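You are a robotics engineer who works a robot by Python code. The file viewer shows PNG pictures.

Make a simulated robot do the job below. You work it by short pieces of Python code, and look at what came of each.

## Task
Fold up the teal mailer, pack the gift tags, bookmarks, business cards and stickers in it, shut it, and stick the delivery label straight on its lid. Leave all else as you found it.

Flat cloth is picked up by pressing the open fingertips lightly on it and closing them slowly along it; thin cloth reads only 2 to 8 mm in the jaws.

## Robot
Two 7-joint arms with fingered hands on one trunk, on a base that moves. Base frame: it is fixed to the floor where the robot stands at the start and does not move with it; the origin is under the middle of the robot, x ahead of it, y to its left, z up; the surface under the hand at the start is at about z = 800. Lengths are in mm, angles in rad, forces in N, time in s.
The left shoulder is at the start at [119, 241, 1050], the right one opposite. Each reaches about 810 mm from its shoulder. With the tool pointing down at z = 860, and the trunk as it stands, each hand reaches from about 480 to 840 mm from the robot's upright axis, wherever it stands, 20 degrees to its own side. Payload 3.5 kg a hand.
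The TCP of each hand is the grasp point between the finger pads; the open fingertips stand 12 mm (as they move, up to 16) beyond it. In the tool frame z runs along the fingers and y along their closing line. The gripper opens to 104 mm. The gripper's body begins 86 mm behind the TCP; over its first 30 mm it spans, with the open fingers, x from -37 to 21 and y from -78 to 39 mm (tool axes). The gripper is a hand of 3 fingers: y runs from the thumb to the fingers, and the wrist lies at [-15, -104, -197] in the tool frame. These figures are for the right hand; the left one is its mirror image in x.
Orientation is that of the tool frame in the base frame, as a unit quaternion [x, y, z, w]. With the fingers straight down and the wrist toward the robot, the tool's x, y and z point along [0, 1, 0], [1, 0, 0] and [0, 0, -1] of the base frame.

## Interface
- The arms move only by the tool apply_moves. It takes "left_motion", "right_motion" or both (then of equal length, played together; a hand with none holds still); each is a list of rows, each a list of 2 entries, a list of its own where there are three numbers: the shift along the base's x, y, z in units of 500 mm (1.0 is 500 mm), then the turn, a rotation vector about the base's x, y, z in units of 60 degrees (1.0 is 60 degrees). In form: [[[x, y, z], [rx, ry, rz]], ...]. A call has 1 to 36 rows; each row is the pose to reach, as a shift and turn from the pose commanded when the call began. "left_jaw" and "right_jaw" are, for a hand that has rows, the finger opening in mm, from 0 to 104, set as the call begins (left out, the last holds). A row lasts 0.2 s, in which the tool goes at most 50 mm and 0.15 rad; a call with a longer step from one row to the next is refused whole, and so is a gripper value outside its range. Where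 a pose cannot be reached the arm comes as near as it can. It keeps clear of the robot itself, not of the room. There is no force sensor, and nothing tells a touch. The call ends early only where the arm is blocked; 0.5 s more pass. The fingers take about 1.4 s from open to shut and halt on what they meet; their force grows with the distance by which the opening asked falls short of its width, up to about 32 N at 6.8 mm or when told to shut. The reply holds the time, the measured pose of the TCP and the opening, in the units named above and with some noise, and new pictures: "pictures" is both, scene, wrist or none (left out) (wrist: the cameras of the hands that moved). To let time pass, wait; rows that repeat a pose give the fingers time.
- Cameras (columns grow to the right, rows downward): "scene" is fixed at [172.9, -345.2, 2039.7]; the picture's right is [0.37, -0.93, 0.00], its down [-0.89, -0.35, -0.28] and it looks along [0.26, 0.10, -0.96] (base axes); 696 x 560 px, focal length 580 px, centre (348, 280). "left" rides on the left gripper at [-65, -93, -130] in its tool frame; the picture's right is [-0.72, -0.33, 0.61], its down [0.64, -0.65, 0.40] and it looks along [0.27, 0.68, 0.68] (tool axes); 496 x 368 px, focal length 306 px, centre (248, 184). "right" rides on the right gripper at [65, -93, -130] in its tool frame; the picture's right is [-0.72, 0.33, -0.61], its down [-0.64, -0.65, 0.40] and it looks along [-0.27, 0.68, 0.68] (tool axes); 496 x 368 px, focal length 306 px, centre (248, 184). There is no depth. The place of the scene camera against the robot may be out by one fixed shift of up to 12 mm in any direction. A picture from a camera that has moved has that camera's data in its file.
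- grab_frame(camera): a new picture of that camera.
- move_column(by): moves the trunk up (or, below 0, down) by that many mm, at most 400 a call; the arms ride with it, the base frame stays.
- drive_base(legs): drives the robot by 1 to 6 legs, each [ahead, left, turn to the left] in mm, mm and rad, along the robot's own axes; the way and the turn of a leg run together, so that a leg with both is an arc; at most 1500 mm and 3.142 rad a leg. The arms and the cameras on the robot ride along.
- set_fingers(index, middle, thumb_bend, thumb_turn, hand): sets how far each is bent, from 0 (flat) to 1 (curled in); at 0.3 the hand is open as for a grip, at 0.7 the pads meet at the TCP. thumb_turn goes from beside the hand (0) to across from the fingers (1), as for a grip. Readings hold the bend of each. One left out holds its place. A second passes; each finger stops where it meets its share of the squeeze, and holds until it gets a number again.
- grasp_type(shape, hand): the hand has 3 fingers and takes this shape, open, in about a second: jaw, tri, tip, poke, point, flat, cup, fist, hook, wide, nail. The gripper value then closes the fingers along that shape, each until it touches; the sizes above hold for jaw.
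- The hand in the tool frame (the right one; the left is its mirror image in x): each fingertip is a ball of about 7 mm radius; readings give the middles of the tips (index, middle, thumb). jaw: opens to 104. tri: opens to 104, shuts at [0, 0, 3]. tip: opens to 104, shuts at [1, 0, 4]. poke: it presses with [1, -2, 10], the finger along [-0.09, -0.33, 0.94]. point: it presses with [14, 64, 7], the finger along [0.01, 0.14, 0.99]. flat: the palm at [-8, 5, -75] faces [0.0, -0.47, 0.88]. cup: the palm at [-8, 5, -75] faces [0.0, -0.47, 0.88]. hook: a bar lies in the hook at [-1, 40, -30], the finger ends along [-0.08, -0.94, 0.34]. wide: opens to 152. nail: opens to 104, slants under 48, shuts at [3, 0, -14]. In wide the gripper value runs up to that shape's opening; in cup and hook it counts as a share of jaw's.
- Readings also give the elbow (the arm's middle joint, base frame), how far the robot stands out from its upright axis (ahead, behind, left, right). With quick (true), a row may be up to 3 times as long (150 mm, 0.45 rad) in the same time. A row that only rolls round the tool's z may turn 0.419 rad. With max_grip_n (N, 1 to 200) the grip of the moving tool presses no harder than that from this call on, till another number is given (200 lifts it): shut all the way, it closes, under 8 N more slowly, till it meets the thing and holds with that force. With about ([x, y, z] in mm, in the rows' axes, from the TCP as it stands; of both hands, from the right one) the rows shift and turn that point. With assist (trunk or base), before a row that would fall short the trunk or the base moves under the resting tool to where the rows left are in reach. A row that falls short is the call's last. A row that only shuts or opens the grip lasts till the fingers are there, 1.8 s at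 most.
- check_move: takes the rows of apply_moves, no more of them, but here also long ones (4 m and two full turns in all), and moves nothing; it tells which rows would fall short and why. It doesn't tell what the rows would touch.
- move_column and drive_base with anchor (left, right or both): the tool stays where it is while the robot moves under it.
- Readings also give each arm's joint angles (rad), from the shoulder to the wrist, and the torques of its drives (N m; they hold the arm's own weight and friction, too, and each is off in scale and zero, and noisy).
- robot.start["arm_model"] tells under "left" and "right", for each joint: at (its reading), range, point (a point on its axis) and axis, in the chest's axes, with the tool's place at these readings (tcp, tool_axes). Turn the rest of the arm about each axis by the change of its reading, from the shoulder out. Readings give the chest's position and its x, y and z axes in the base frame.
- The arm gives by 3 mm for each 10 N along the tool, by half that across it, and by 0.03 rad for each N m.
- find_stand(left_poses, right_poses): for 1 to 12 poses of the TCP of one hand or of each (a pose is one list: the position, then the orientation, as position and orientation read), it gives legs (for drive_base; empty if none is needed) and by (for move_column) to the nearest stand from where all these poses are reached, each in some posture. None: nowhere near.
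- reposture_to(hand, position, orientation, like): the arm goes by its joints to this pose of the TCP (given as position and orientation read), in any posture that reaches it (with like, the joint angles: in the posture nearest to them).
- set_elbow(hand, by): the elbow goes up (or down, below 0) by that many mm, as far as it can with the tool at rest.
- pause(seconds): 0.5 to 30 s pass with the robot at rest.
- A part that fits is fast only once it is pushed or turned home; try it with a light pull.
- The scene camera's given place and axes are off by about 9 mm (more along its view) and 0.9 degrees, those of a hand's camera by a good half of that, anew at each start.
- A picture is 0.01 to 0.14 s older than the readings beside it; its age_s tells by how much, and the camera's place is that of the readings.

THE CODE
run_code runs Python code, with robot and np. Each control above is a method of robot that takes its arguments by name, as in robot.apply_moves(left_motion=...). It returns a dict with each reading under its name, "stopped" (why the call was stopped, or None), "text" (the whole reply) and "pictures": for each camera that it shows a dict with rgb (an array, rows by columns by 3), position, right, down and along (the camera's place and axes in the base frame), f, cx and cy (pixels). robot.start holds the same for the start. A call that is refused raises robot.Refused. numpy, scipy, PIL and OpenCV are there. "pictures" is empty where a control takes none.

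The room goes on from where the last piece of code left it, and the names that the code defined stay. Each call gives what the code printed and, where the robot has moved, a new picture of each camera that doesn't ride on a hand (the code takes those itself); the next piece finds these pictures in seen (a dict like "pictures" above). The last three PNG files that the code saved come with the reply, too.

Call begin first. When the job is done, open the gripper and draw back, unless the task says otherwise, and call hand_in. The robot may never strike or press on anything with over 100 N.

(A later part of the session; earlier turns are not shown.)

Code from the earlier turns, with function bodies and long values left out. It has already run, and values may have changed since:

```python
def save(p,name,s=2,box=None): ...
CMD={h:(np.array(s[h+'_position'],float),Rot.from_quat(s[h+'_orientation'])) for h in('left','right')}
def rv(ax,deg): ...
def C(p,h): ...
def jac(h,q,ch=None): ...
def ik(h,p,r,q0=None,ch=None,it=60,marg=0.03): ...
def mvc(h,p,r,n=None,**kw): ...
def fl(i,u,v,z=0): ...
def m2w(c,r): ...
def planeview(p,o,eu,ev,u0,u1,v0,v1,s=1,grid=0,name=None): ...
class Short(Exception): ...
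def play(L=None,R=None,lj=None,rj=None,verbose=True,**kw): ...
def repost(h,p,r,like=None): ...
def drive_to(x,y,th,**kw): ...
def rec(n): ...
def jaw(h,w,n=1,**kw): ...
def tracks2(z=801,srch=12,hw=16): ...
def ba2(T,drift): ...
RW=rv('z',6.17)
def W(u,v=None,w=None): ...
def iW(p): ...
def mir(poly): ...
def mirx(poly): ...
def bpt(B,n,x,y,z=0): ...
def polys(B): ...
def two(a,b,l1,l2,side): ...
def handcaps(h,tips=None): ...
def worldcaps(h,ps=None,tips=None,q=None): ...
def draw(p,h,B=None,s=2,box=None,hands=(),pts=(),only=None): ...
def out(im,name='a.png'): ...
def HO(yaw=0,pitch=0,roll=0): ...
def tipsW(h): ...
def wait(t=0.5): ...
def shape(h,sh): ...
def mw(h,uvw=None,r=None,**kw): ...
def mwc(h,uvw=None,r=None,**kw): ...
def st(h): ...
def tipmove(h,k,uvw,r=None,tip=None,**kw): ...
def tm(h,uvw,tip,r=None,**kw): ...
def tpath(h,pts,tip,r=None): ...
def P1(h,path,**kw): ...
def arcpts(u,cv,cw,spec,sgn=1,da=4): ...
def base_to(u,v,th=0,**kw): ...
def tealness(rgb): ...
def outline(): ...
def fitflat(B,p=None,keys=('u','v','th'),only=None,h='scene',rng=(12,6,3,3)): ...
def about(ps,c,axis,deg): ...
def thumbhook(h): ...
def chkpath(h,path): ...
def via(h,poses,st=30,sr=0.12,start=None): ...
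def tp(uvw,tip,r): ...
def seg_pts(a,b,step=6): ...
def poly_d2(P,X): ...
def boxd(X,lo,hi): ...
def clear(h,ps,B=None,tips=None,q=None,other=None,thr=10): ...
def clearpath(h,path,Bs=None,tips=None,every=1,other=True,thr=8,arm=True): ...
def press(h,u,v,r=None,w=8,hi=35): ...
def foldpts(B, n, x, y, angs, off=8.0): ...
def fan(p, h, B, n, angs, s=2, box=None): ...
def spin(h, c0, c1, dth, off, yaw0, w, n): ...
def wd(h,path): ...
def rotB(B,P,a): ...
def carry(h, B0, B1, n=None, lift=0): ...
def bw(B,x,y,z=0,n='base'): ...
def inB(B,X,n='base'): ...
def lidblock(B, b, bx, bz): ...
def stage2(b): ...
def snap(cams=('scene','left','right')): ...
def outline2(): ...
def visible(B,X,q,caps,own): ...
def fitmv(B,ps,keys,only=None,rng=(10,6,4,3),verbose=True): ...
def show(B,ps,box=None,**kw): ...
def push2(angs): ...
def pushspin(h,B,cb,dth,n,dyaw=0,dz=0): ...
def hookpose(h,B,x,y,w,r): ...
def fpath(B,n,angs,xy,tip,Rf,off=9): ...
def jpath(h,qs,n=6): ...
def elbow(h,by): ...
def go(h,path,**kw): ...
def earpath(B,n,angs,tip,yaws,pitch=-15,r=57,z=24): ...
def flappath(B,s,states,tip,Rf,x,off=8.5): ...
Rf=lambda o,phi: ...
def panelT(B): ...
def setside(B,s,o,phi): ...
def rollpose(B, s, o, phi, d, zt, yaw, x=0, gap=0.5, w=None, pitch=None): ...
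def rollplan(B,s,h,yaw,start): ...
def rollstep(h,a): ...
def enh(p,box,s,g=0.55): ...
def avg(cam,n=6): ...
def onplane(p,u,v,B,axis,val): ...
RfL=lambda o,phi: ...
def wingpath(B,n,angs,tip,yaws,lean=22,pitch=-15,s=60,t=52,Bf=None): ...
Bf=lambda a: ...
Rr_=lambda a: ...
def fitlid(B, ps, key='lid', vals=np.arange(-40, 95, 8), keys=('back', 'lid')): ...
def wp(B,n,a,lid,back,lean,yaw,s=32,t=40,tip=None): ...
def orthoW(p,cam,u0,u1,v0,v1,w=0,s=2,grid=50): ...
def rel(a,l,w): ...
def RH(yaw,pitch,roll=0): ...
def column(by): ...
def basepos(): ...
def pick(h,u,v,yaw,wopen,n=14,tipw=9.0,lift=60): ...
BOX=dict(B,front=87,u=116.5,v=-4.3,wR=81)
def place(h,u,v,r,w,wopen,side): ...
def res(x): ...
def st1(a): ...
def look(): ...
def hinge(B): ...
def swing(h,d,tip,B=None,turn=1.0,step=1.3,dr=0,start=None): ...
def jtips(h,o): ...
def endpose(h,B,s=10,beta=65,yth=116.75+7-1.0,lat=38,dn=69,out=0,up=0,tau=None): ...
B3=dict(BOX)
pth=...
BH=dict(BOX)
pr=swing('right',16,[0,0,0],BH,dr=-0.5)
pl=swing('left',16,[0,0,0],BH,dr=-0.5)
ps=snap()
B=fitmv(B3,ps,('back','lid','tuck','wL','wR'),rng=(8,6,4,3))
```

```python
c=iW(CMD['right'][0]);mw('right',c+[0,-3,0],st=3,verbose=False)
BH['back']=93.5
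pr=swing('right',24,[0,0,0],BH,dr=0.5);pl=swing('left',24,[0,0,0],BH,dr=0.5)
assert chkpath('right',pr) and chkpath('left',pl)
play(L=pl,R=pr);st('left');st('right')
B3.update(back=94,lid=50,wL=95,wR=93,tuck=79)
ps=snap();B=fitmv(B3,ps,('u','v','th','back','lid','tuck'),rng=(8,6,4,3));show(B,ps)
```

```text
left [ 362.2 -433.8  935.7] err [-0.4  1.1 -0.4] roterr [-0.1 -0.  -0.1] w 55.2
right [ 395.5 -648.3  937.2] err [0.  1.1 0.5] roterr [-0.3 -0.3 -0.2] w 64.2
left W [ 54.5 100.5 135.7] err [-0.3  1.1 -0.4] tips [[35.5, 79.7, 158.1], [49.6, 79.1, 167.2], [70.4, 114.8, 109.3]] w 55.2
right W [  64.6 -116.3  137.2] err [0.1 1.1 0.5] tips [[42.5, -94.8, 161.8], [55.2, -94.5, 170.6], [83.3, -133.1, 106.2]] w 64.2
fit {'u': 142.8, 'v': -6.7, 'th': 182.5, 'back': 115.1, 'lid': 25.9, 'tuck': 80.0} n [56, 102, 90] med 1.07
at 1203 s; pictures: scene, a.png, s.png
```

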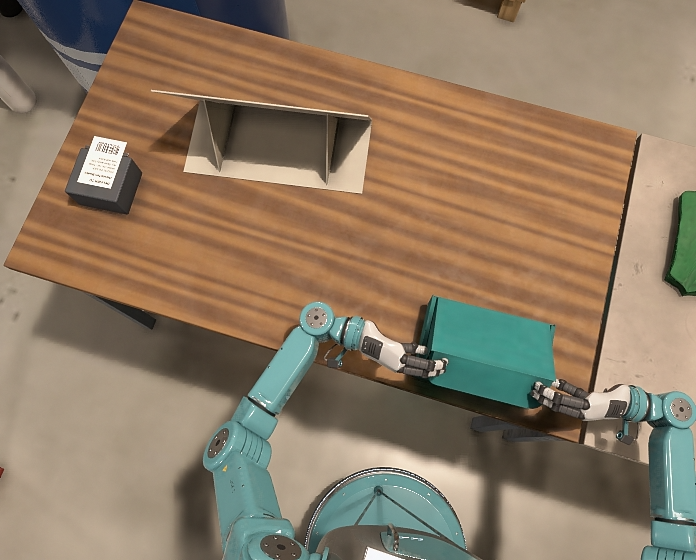

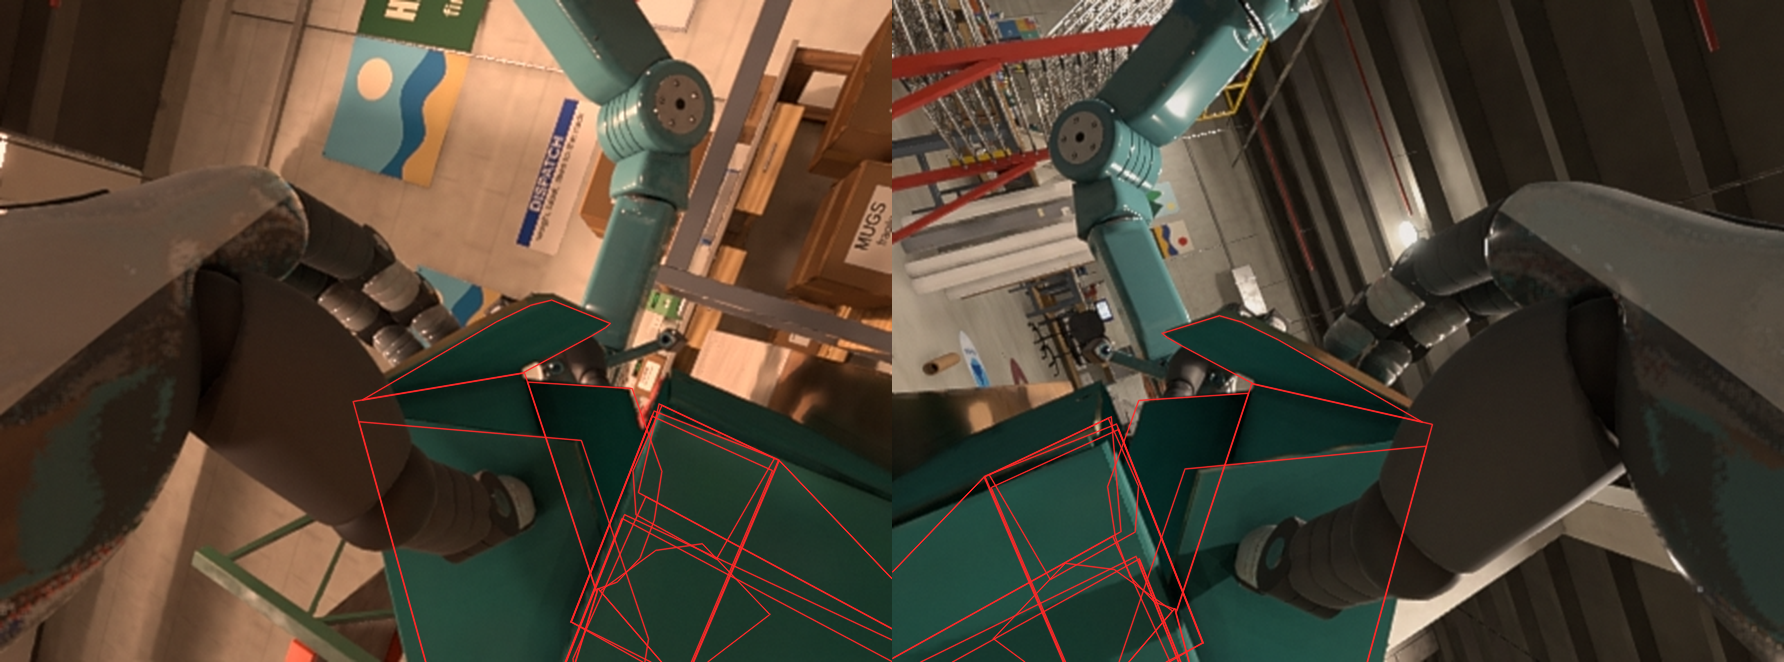

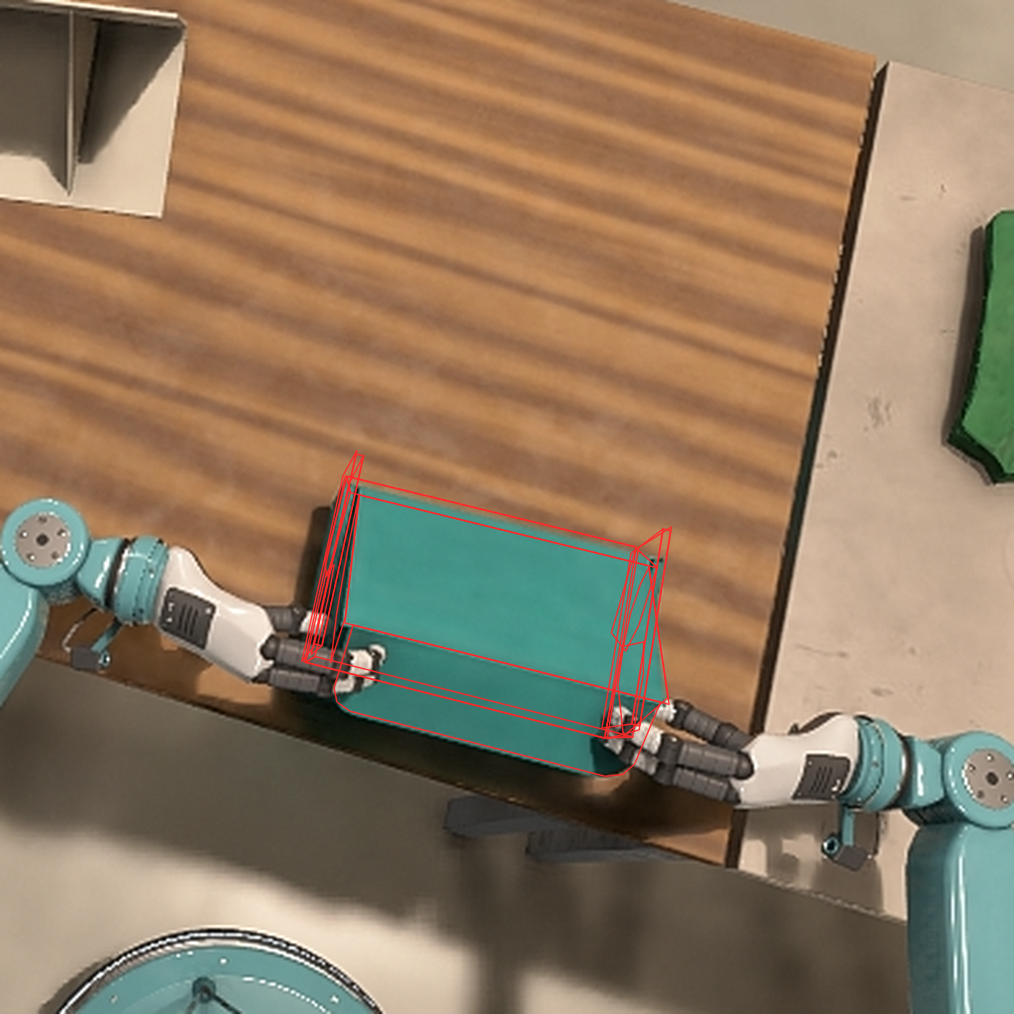

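```python
pr=swing('right',-20,[0,0,0],BH,dr=3,step=2);pl=swing('left',-20,[0,0,0],BH,dr=3,step=2)
play(L=pl,R=pr)
pr=swing('right',-6,[0,0,0],BH,dr=12,step=1.5);pl=swing('left',-6,[0,0,0],BH,dr=12,step=1.5)
pr=[(p+RW.apply([0,-3*(i+1),0]),r) for i,(p,r) in enumerate(pr)];pl=[(p+RW.apply([0,3*(i+1),0]),r) for i,(p,r) in enumerate(pl)]
play(L=pl,R=pr)
pl=via('left',[(CMD['left'][0]+RW.apply([0,50,10]),CMD['left'][1]),(W(110,195,205),HO(-68,-42)),(W(100,215,210),HO(-50,-28))],st=20,sr=0.1)
pr=via('right',[(CMD['right'][0]+RW.apply([0,-50,10]),CMD['right'][1]),(W(115,-205,205),HO(72,-42)),(W(105,-220,210),HO(55,-28))],st=20,sr=0.1)
assert chkpath('right',pr) and chkpath('left',pl)
play(L=pl,R=pr)
B3.update(back=91,lid=28,wL=88,wR=88,tuck=72)
ps=snap();B=fitlid(B3,ps,vals=(10,50),keys=('lid','tuck'));B=fitmv(B,ps,('u','v','th','back','lid','tuck','front'),rng=(6,4,3));show(B,ps)
```

```text
left [ 387.9 -429.9  979.5] err [-0.   1.1 -0.9] roterr [-0.2  0.1 -0.3] w 54.7
right [ 421.  -644.7  980.7] err [-0.1  0.8 -0.3] roterr [-0.1 -0.   0.1] w 64.2
left [ 391.  -418.7  999.1] err [ 1.  -0.1 -1.2] roterr [0.1 0.  0.2] w 61.8
right [ 426.7 -655.1  999.9] err [ 0.9  1.8 -0.9] roterr [-0.1 -0.1  0. ] w 64.2
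left [ 395.8 -315.4 1010.2] err [ 0.7 -0.3  0.2] roterr [-0.2  0.2 -0.4] w 61.8
right [ 445.8 -745.5 1008.1] err [-1.   1.5 -1.9] roterr [-0.1 -0.  -0.2] w 64.2
coarse lid 32.0
fit {'lid': 32.8, 'tuck': 69.5} n [167, 138, 150] med 1.47
fit {'u': 118.2, 'v': -6.5, 'th': 182.9, 'back': 93.8, 'lid': 28.7, 'tuck': 74.1, 'front': 87.1} n [165, 135, 148] med 0.99
at 1210 s; pictures: scene, a.png, s.png
```

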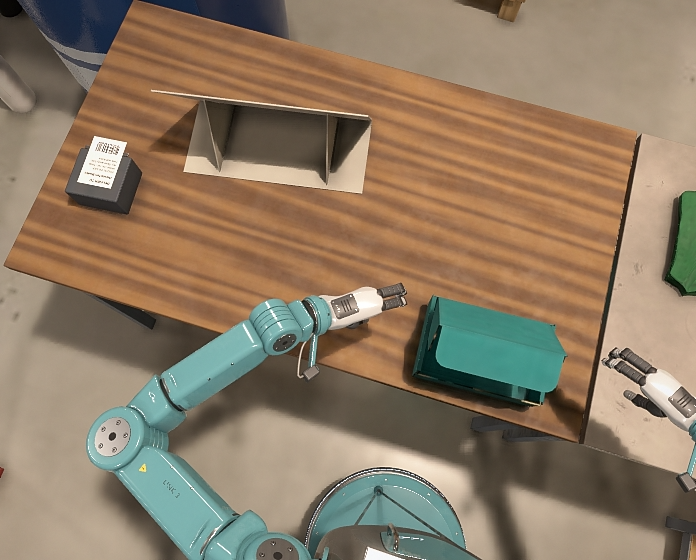

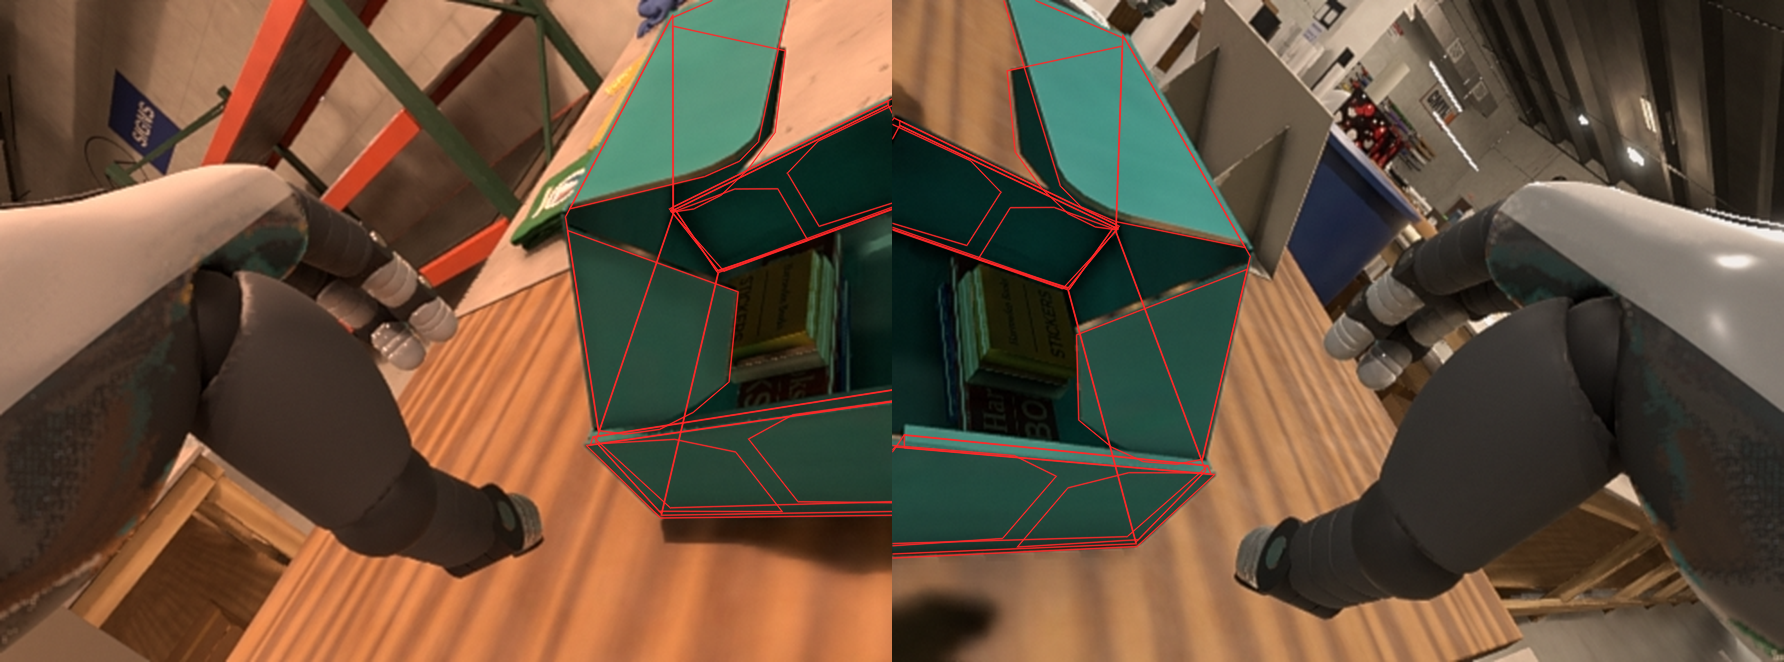

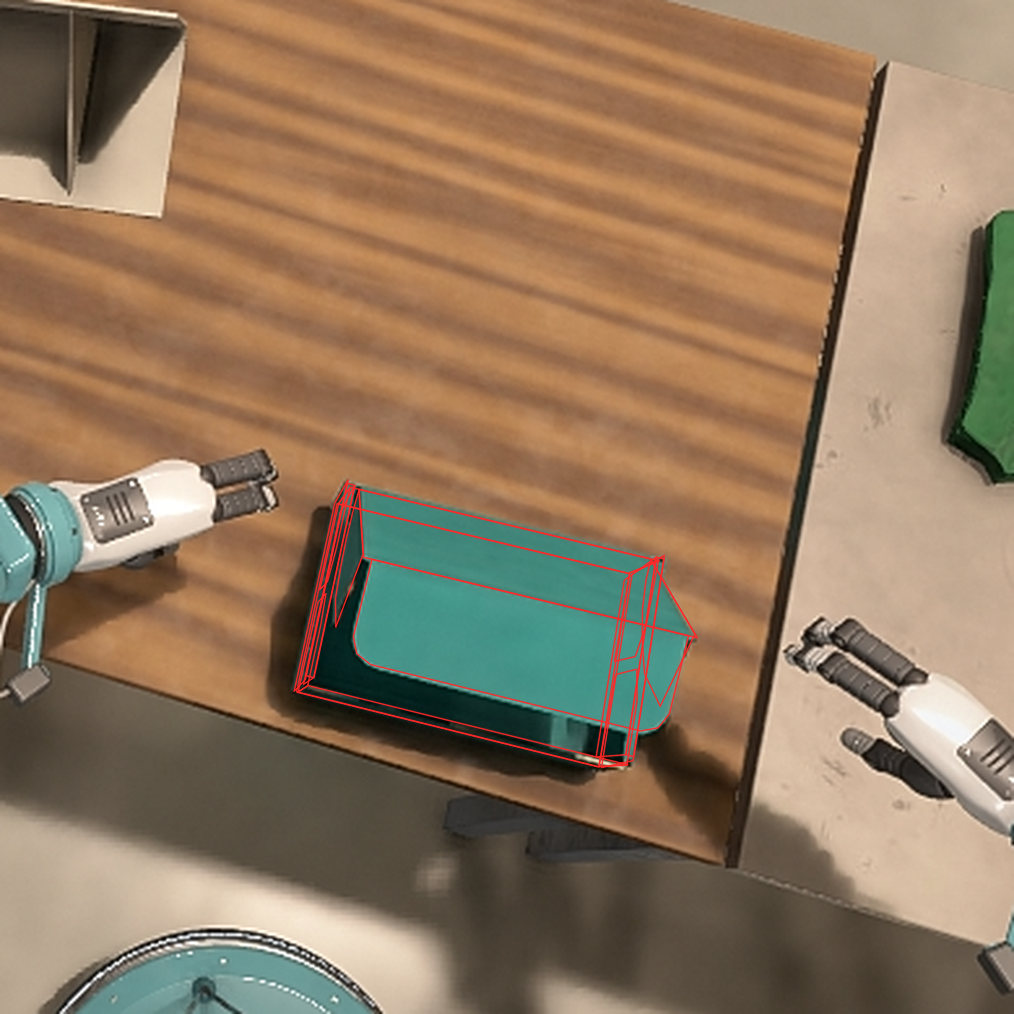

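```python
BOX.update(u=117.5,v=-6,th=182.7,back=93,lid=29.5,tuck=73,front=86.5,wL=88,wR=88)
base_to(-352,10);st('left');st('right')
YB=BOX['th']-180
def fpose(B,t,pitch,o,off=7.75,y=0):
    r=HO(YB,pitch);return (bpt(B,'lid',-315+t,y,-off)-r.apply([-2.5,o/2+7,3.8]),r)
def Bat(th,tau=None):
    B2=dict(BOX);B2['lid']=th-(B2['back']-90)
    if tau: B2['tuck']=tau
    return B2
p0=fpose(Bat(32.5),35,-5,104,off=20)
app=via('right',[(W(140,-190,250),HO(35,-18)),(W(100,-60,262),HO(10,-8)),(p0[0]+[0,0,55],p0[1]),p0],st=20,sr=0.1)
A=np.arange(31,58.1,1.5);P_=[fpose(Bat(a),35,np.interp(a,[31,58],[-5,-12]),104) for a in A]
print(wd('right',app),wd('right',P_),chkpath('right',app+P_))
clearpath('right',app,BOX,tips=jtips('right',104),thr=15);clearpath('right',P_,[Bat(a) for a in A],tips=jtips('right',104),thr=15)
```

```text
drive None [-33.8, -565.8, 0.095] [552.0, 240.0, 588.0, 583.0]
base W [-353.4   11.8    0. ] -0.7269009462571795
left W [150.7 213.8 210.7] err [0. 0. 0.] tips [[169.7, 181.8, 225.7], [181.9, 194.0, 225.2], [128.0, 239.0, 189.2]] w 61.8
right W [ 153.7 -219.3  209.1] err [0. 0. 0.] tips [[169.8, -186.4, 223.9], [182.6, -194.9, 224.9], [133.9, -247.1, 188.4]] w 64.2
(284, 366) (289, 324) True
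right clear: {'thtip-tuck': (2.9, 16), 'f0tip-lid': (11.5, 16), 'f1tip-lid': (11.7, 16)}
right clear: {'f0tip-lid': (-0.9, 17), 'f1tip-lid': (-0.6, 0), 'f0tip-tuck': (9.5, 0), 'f1tip-tuck': (10.1, 0), 'thtip-tuck': (10.4, 0), 'f0-lid': (11.3, 0), 'f0-tuck': (11.3, 0), 'f1-lid': (12.2, 0), 'f1-tuck': (12.2, 0)}
at 1211 s; pictures: scene
```

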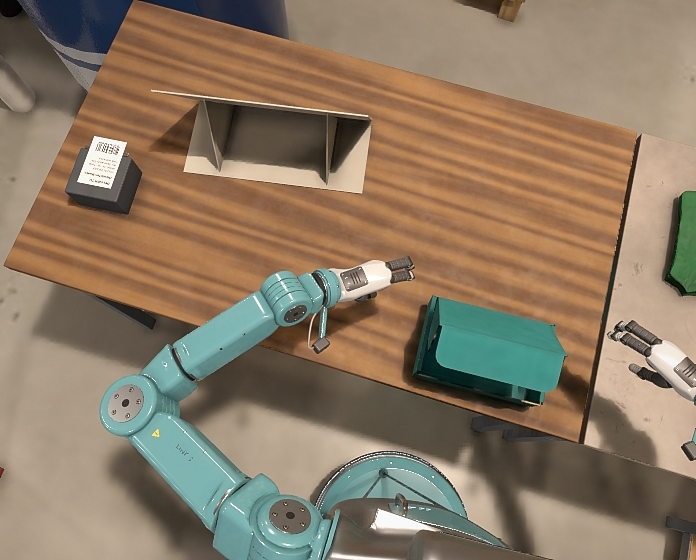

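```python
p0=fpose(Bat(32.5),32,0,104,off=14)
app=via('right',[(W(140,-190,250),HO(35,-18)),(W(95,-60,262),HO(10,-6)),(p0[0]+[0,0,55],p0[1]),p0],st=20,sr=0.1)
clearpath('right',app,BOX,tips=jtips('right',104),thr=15)
go('right',app,rj=104);st('right')
A=np.arange(31,58.1,1.5);P_=[fpose(Bat(a),np.interp(a,[31,58],[32,35]),np.interp(a,[31,58],[0,-12]),104) for a in A]
go('right',P_);st('right')
ps=snap();B=fitmv(Bat(58),ps,('lid','tuck'),rng=(8,6,4));B=fitmv(B,ps,('u','v','th','lid','tuck','front'),rng=(6,4,3));show(B,ps)
```

```text
right clear: {'f0tip-lid': (5.5, 16), 'f1tip-lid': (5.6, 16), 'thtip-tuck': (11.9, 16)}
right [ 399.5 -535.4  994.4] err [ 0.6  0.8 -0.7] roterr [-0.1  0.1  0.3] w 95.5
   q [1.487, 0.321, -1.429, 2.107, 0.782, -1.78, 1.573] elbow [  -1.  -299.5  350. ]
right W [ 80.7  -4.5 194.4] err [ 0.6  0.8 -0.7] tips [[139.1, 4.4, 192.7], [140.3, -12.3, 190.1], [20.6, -8.4, 193.3]] w 95.5
right [ 355.2 -542.8  941.2] err [-0.8  0.1  0.1] roterr [ 0.1  0.2 -0. ] w 95.3
   q [1.375, 0.297, -1.7, 2.311, 0.372, -1.897, 1.808] elbow [  -8.5 -291.3  310.1]
right W [ 35.8  -7.1 141.2] err [-0.7  0.2  0.1] tips [[84.6, 1.3, 146.7], [95.0, -15.3, 149.2], [-22.7, -10.6, 127.7]] w 95.3
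fit {'lid': 58.6, 'tuck': 61.2} n [84, 13, 26] med 1.5
fit {'u': 111.1, 'v': -6.5, 'th': 183.4, 'lid': 56.9, 'tuck': 70.9, 'front': 89.2} n [86, 14, 26] med 0.65
at 1220 s; pictures: scene, a.png, s.png
```

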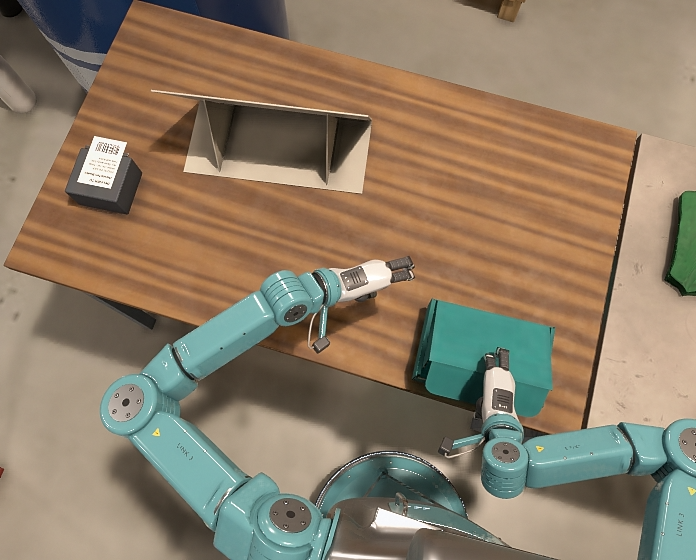

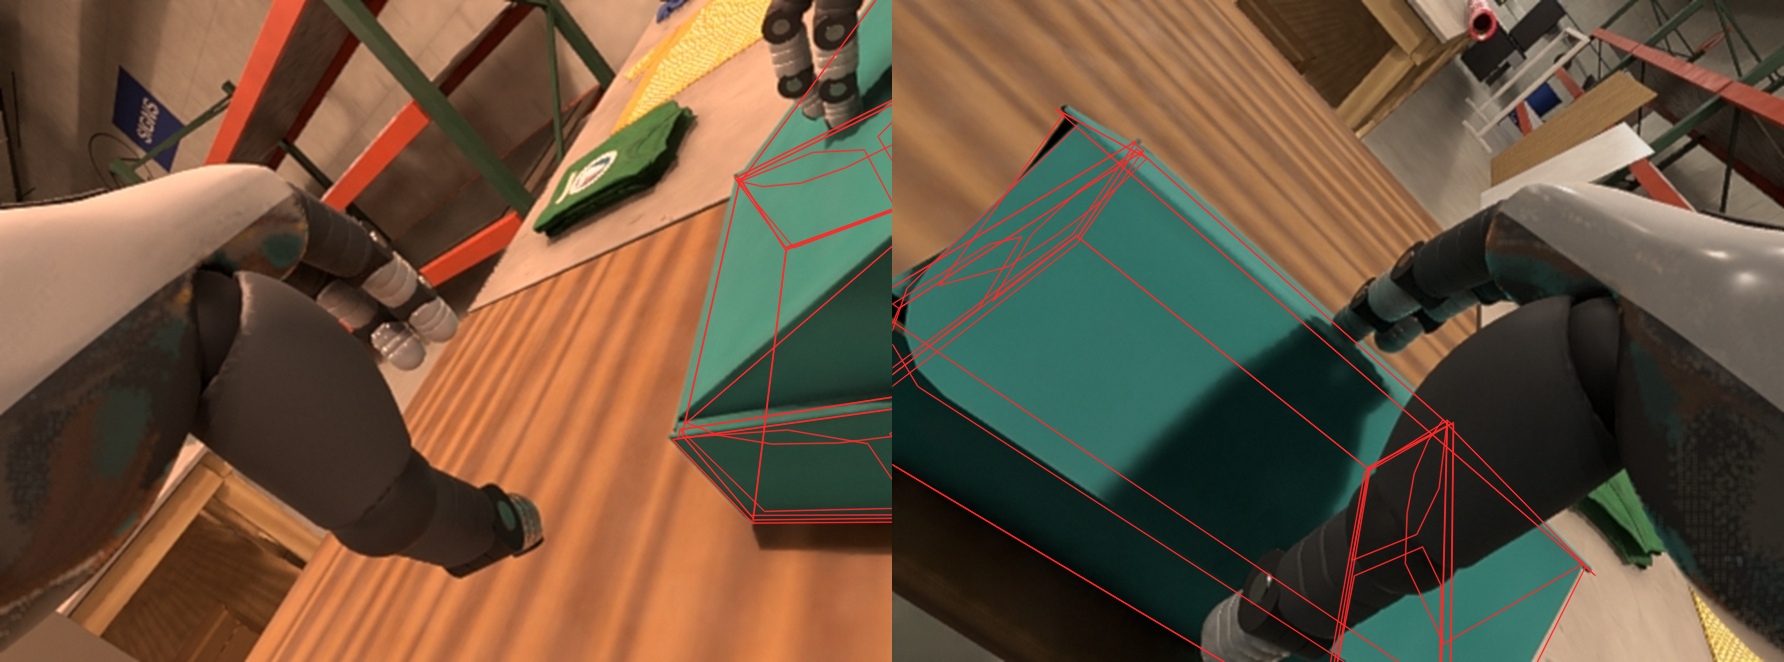

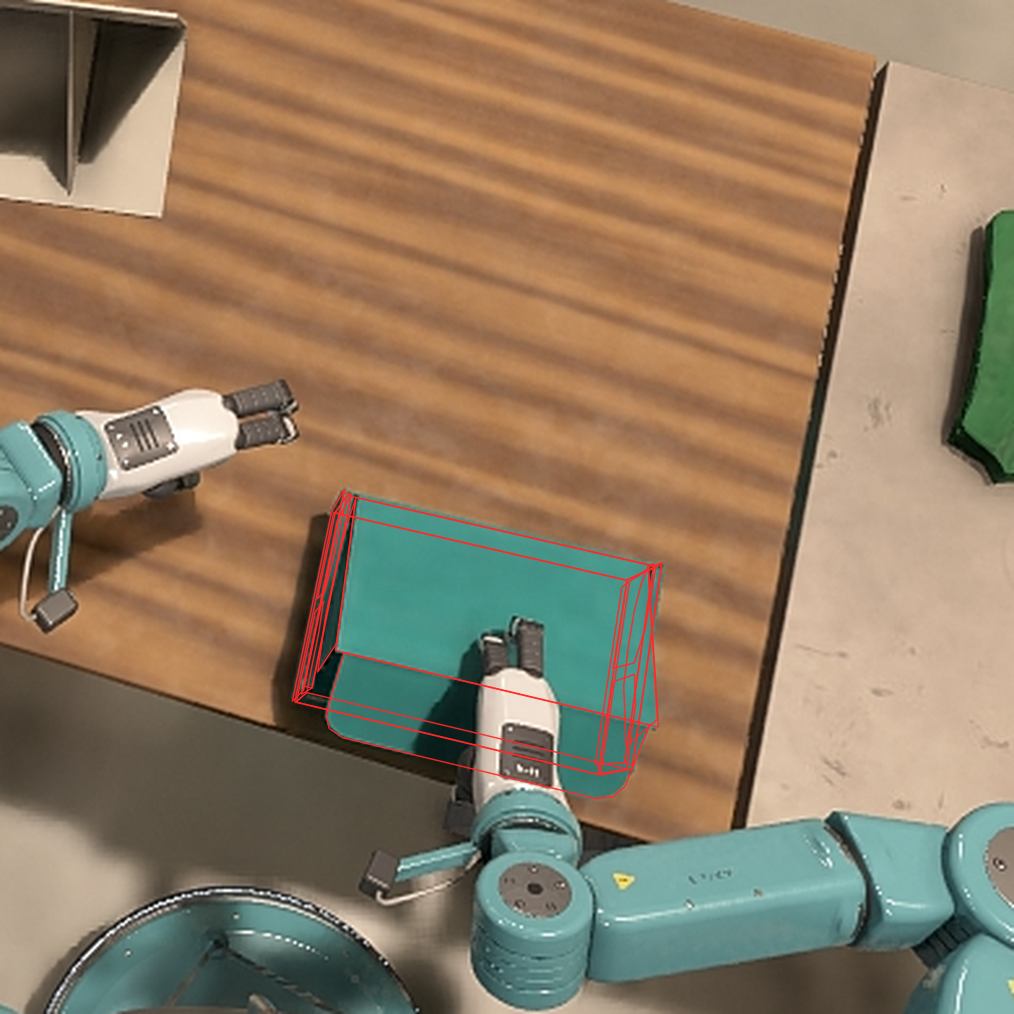

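```python
BOX.update(u=111.3,v=-6.5,th=183.2,front=87.5,tuck=72);YB=BOX['th']-180
def pinchpose(th,tau,t=35,o=48,offf=7.75,offt=7.75):
    B2=Bat(th,tau);Pf=bpt(B2,'lid',-315+t,0,-offf)
    ss=np.arange(5,71,0.25);Pt=np.array([bpt(B2,'tuck',-315-s,0,-offt) for s in ss]);i=np.abs(np.linalg.norm(Pt-Pf,axis=1)-(o+15)).argmin()
    d=rv('z',-YB).apply(RW.inv().apply(Pf-Pt[i]));pitch=-np.degrees(np.arctan2(d[2],d[0]))
    return fpose(B2,t,pitch,o,offf),pitch,ss[i],B2
for th,tau in[(58,72),(58,85),(58,100),(58,107),(62,107),(66,105),(69,103)]:
    e,pi,s,B2=pinchpose(th,tau);tip=inB(B2,bpt(B2,'tuck',-386,0,0),'front')
    print(th,tau,iW(e[0]),round(pi,1),s,wd('right',[e]),'tuck tip above wall',round(tip[0]-158,1),'inside',round(tip[2],1),clear('right',e,B2,jtips('right',48),thr=10))
fin=via('right',[pinchpose(*x)[0] for x in[(58,72),(58,85),(58,107),(66,105),(69,103)]],st=5,sr=0.05);print(chkpath('right',fin))
rB=HO(-83+YB-2.5,0)
def brace(gap,w=55,y=-25):
    T=jtips('left',60);X=bpt(BOX,'back',-81-(w-1.5),y,-7.75-gap);return (X-rB.apply(T[0]+[0,0,0]),rB)
b1=brace(10,w=125);b2=brace(10);b3=brace(0.5)
pl=via('left',[(W(185,170,200),HO(-65,-15)),(W(205,90,160),rB),b1,b2,b3],st=20,sr=0.1)
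print(iW(b3[0]),wd('left',pl),chkpath('left',pl));clearpath('left',pl,Bat(60,72),tips=jtips('left',60),thr=15)
```

```text
58 72 [ 57.7  -7.  152.3] -2.1 31.5 (316, 316) tuck tip above wall 38.6 inside -24.5 {('f0tip', 'lid'): -0.9, ('f1tip', 'lid'): -0.7, ('thtip', 'tuck'): 0.2}
58 85 [ 57.7  -7.  147.3] -11.3 36.25 (300, 300) tuck tip above wall 27.1 inside -13.4 {('f0tip', 'lid'): -0.9, ('f1tip', 'lid'): -0.6, ('thtip', 'tuck'): 0.1}
58 100 [ 59.   -6.9 140.3] -24.3 44.0 (293, 293) tuck tip above wall 17.2 inside 2.3 {('f0tip', 'lid'): -0.8, ('f1tip', 'lid'): -0.6, ('thtip', 'tuck'): 0.1}
58 107 [ 60.4  -6.8 136.7] -31.4 48.5 (297, 297) tuck tip above wall 14.1 inside 10.4 {('f0tip', 'lid'): -0.7, ('f1tip', 'lid'): -0.6, ('thtip', 'tuck'): 0.0}
62 107 [ 56.7  -7.1 127.6] -35.4 48.5 (303, 303) tuck tip above wall 3.6 inside 9.3 {('f0tip', 'lid'): -0.7, ('f1tip', 'lid'): -0.6, ('thtip', 'tuck'): 0.0}
66 105 [ 52.9  -7.3 119.4] -37.2 47.0 (309, 309) tuck tip above wall -6.6 inside 6.5 {('f0tip', 'lid'): -0.7, ('f1tip', 'lid'): -0.6, ('thtip', 'tuck'): 0.1}
69 103 [ 50.4  -7.4 113.2] -38.2 45.75 (313, 313) tuck tip above wall -14.3 inside 4.3 {('f0tip', 'lid'): -0.8, ('f1tip', 'lid'): -0.6, ('thtip', 'front'): 4.4, ('thtip', 'tuck'): 0.1}
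right hand would fall short: row 17, 18, 19, 20, 21, 22, 23 (row 17: the arm would meet the robot's body; short by 2.0 mm and 0.052 rad; the last pose is in reach with the trunk moved by 50.0 mm; with assist the robot looks for a place from which the rows are in reach)
right fingertips at the last p
False
[197.2  60.8  59.7] (370, 521) True
left clear: {'thtip-back': (-1.1, 16), 'thtip-lid': (-0.9, 16), 'f0tip-back': (-0.0, 16), 'f0tip-lid': (1.0, 16), 'thtip-wR': (8.2, 16), 'f0-back': (10.4, 16), 'f0-lid': (10.4, 16), 'thtip-sR': (10.7, 16), 'thtip-iR': (10.7, 16), 'thtip-eBR': (14.4, 16)}
at 1222 s; pictures: scene
```

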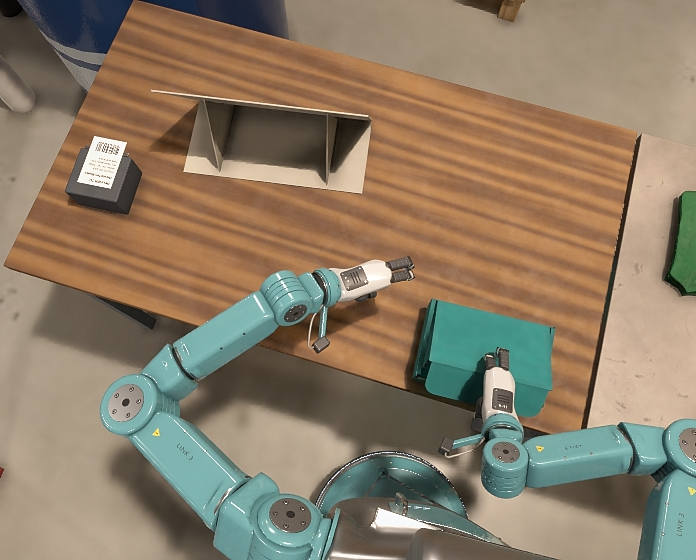

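```python
keep=CMD['right']
base_to(-388,0,anchor='right');st('right');print(iW(keep[0]))
go('right',via('right',[keep],st=3))
fin=via('right',[pinchpose(*x)[0] for x in[(58,72),(58,85),(58,107),(66,105),(69,103)]],st=5,sr=0.05);print(chkpath('right',fin))
pl=via('left',[(W(185,170,200),HO(-65,-15)),(W(205,90,160),rB),b1,b2,b3],st=20,sr=0.1)
print(wd('left',pl),chkpath('left',pl))
pl=via('left',[(W(170,185,200),HO(-60,-15))],st=20,sr=0.1);go('left',pl,lj=60)
ps=snap();B=fitmv(Bat(60,72),ps,('u','v','th','lid','tuck'),rng=(6,4,3));show(B,ps)
```

```text
drive None [-65.0, -578.9, 0.098] [549.0, 240.0, 588.0, 361.0]
base W [-385.8    2.2    0. ] -0.5550136077179324
right W [ 35.3  -7.  140.7] err [0. 0. 0.] tips [[84.1, 1.3, 146.2], [94.5, -15.2, 148.7], [-23.2, -10.5, 127.2]] w 94.3
[ 36.6  -7.3 141.1]
right [ 355.8 -543.   942.5] err [-0.2 -0.1  1.4] roterr [0.3 0.2 0.1] w 95.7
   q [1.398, 0.29, -1.676, 2.178, 0.394, -1.78, 1.747] elbow [ -43.6 -303.2  316.8]
True
(382, 555) True
left [ 466.5 -337.7  998.6] err [-1.4 -0.3 -1.4] roterr [-0.2  0.1  0. ] w 59.9
   q [1.107, 0.873, -0.869, 1.634, 1.634, -0.995, -0.529] elbow [-133.1  453.5  306.7]
fit {'u': 110.0, 'v': -6.3, 'th': 183.1, 'lid': 57.4, 'tuck': 72.1} n [85, 15, 26] med 0.6
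at 1229 s; pictures: scene, a.png, s.png
```

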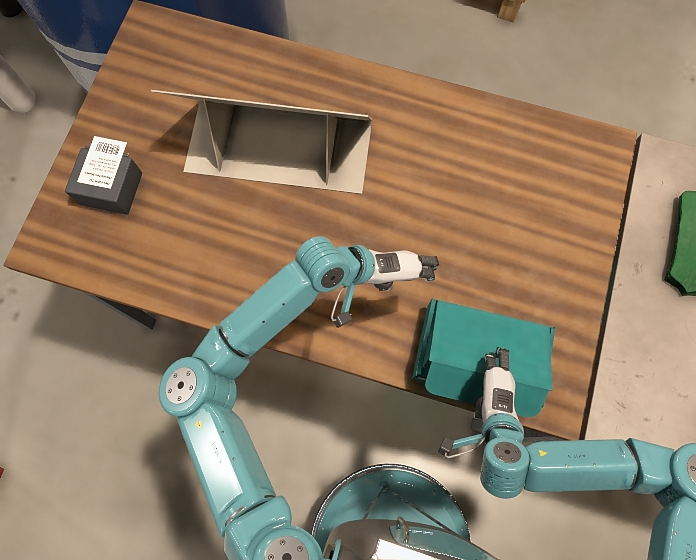

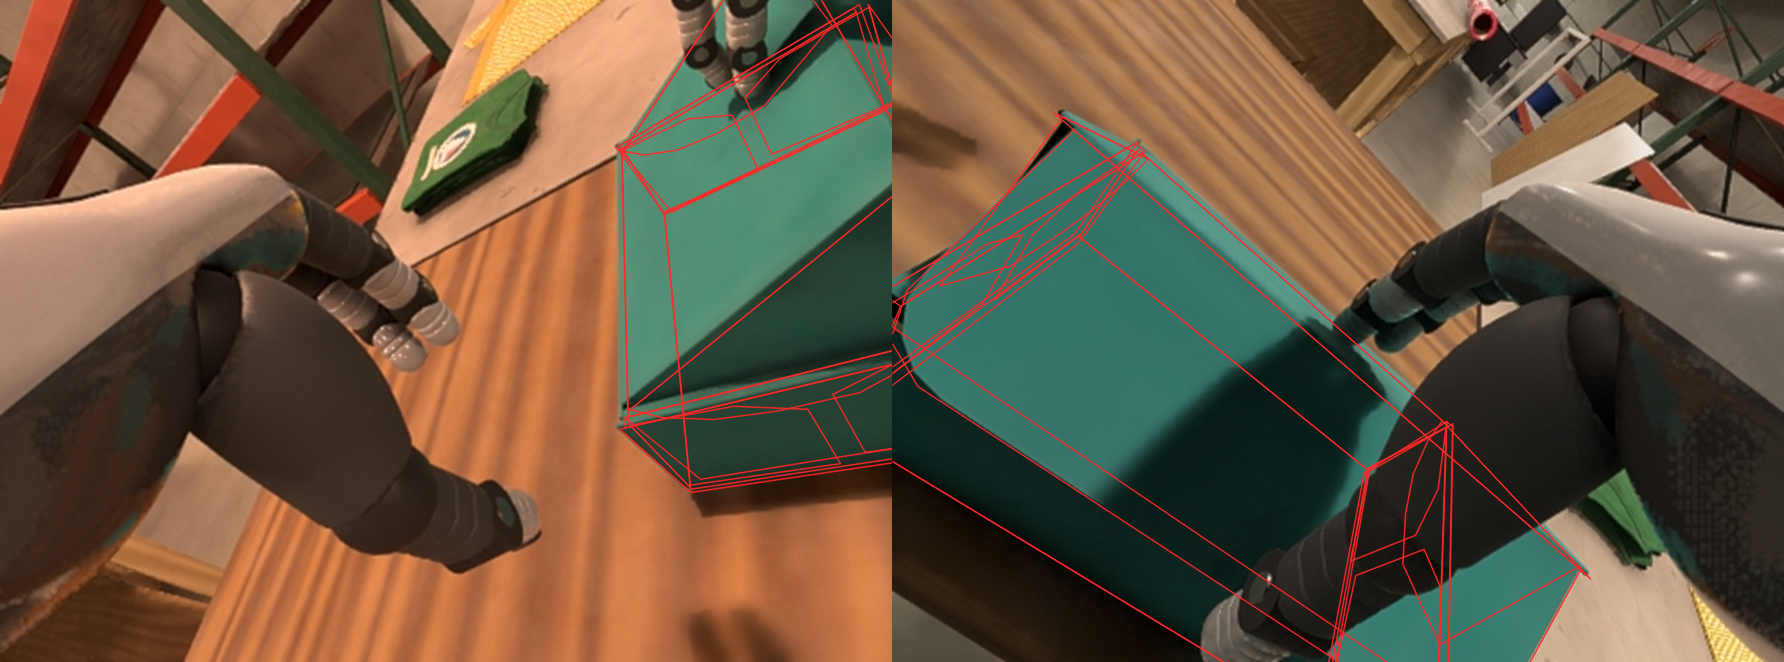

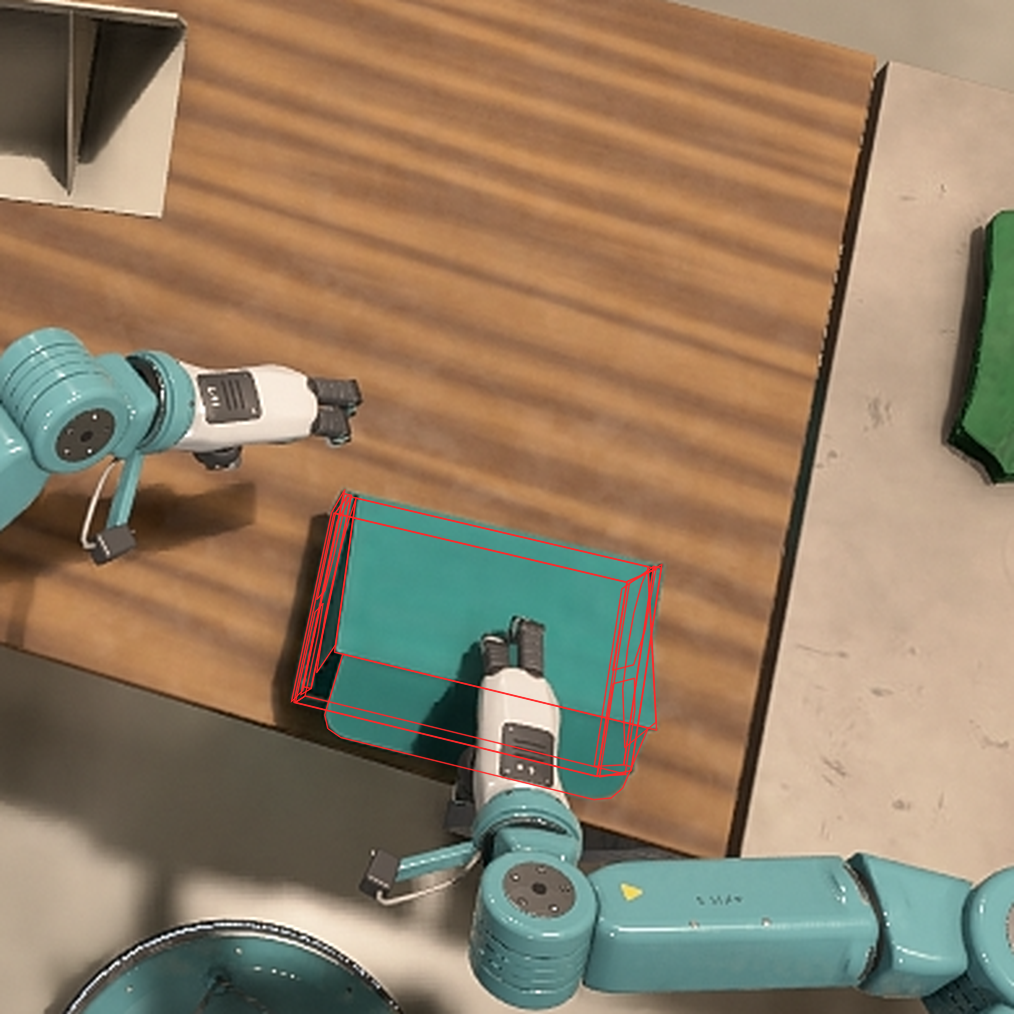

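```python
rB=HO(-80,0)
b1=brace(12,w=125,y=-5);b2=brace(12,y=-5,w=57);b3=brace(1.5,y=-5,w=57)
pl=via('left',[(W(205,90,160),rB),b1,b2],st=15,sr=0.1)+via('left',[b3],st=2.5,start=b2)
print(wd('left',pl));clearpath('left',pl,Bat(60,72),tips=jtips('left',60),thr=12)
go('left',pl);st('left')
l=avg('left',2);save(l,'b.png',2)
```

```text
(449, 555)
left clear: {'thtip-back': (-3.2, 21), 'thtip-lid': (-3.1, 21), 'f0tip-back': (1.0, 21), 'f0tip-lid': (2.5, 21)}
left [ 509.8 -476.3  860.6] err [-1.2  1.4 -1.1] roterr [-0.   0.  -0.2] w 62.7
   q [1.215, 0.239, -1.112, 0.927, 1.51, -1.11, -0.929] elbow [-49.3 283.7 283.1]
left W [196.7  42.4  60.6] err [-1.   1.6 -1.1] tips [[197.1, 4.7, 56.1], [214.1, 6.9, 56.8], [191.2, 81.5, 57.7]] w 62.7
at 1236 s; pictures: scene, b.png
```

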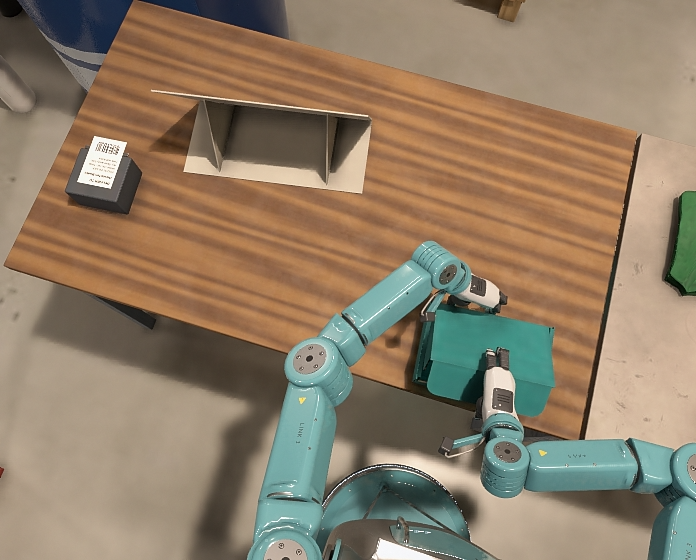

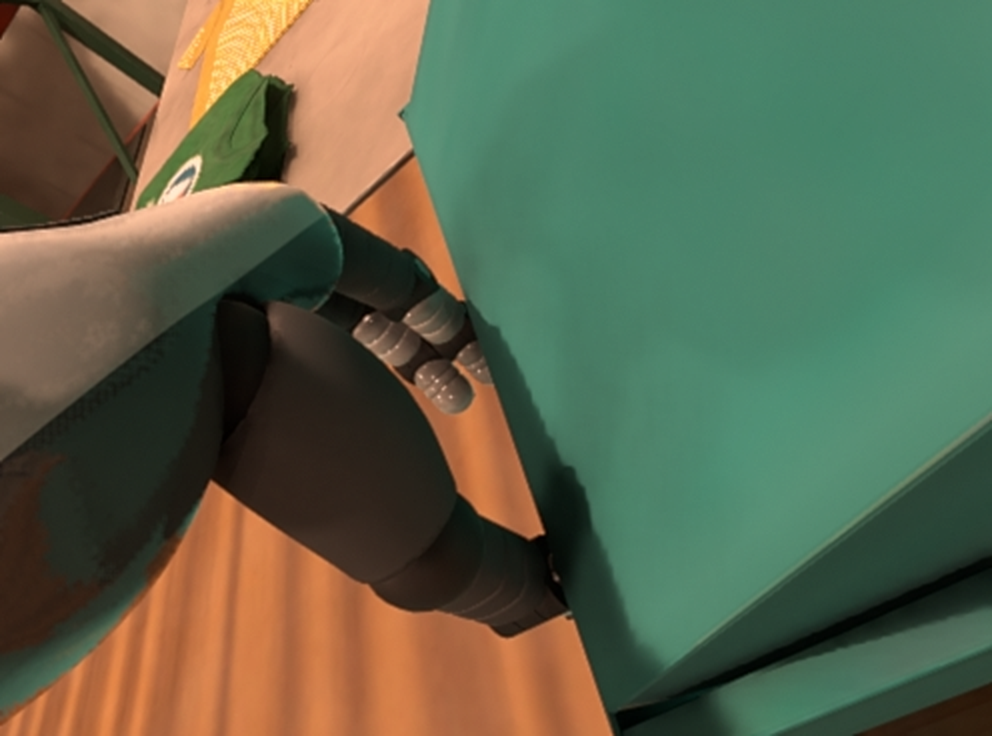

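```python
rB=HO(-84,0);go('left',via('left',[brace(2.5,y=-5,w=57)],st=2,sr=0.03));st('left')
for o,pi in[(92,-11),(80,-9),(68,-7),(58,-6),(48,-6)]:
    play(R=[fpose(Bat(58),35,pi,o)]*2,rj=o,verbose=False);st('right')
ps=snap();B=fitmv(Bat(59,77),ps,('u','v','th','lid','tuck'),rng=(6,4,3));show(B,ps)
```

```text
left [ 515.6 -477.4  862. ] err [ 1.  -0.   0.2] roterr [-0.2  0.1  0. ] w 60.8
   q [1.239, 0.188, -1.094, 0.812, 1.55, -1.157, -1.059] elbow [-45.8 269.2 291.2]
left W [202.3  40.7  62. ] err [ 1.  -0.2  0.2] tips [[200.3, 3.0, 57.7], [217.4, 4.0, 58.3], [198.3, 77.7, 59.1]] w 60.8
right W [ 36.1 -10.3 143.7] err [-0.  -2.1  0.5] tips [[87.0, -0.8, 148.6], [90.4, -18.6, 149.0], [-10.1, -12.9, 130.4]] w 92.6
right W [ 43.5  -8.3 146.4] err [ 1.6 -0.4  0.4] tips [[86.4, -0.2, 148.7], [88.2, -17.2, 149.3], [8.5, -10.3, 137.0]] w 74.1
right W [ 47.5  -8.1 148.2] err [-0.2 -0.5 -0.2] tips [[89.1, -0.5, 148.6], [89.4, -17.3, 149.6], [12.2, -10.1, 140.2]] w 66.7
right W [ 51.3  -9.1 150.2] err [-1.3 -1.8  0.6] tips [[85.6, -0.9, 150.0], [86.4, -17.7, 149.7], [22.6, -10.2, 144.1]] w 51.8
right W [ 56.2  -8.9 150.8] err [-1.5 -1.9  0.6] tips [[86.6, -0.7, 149.6], [88.3, -18.4, 150.3], [29.2, -10.7, 145.1]] w 44.3
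fit {'u': 108.8, 'v': -7.8, 'th': 183.8, 'lid': 54.8, 'tuck': 80.6} n [70, 5, 24] med 0.7
at 1244 s; pictures: scene, a.png, s.png
```

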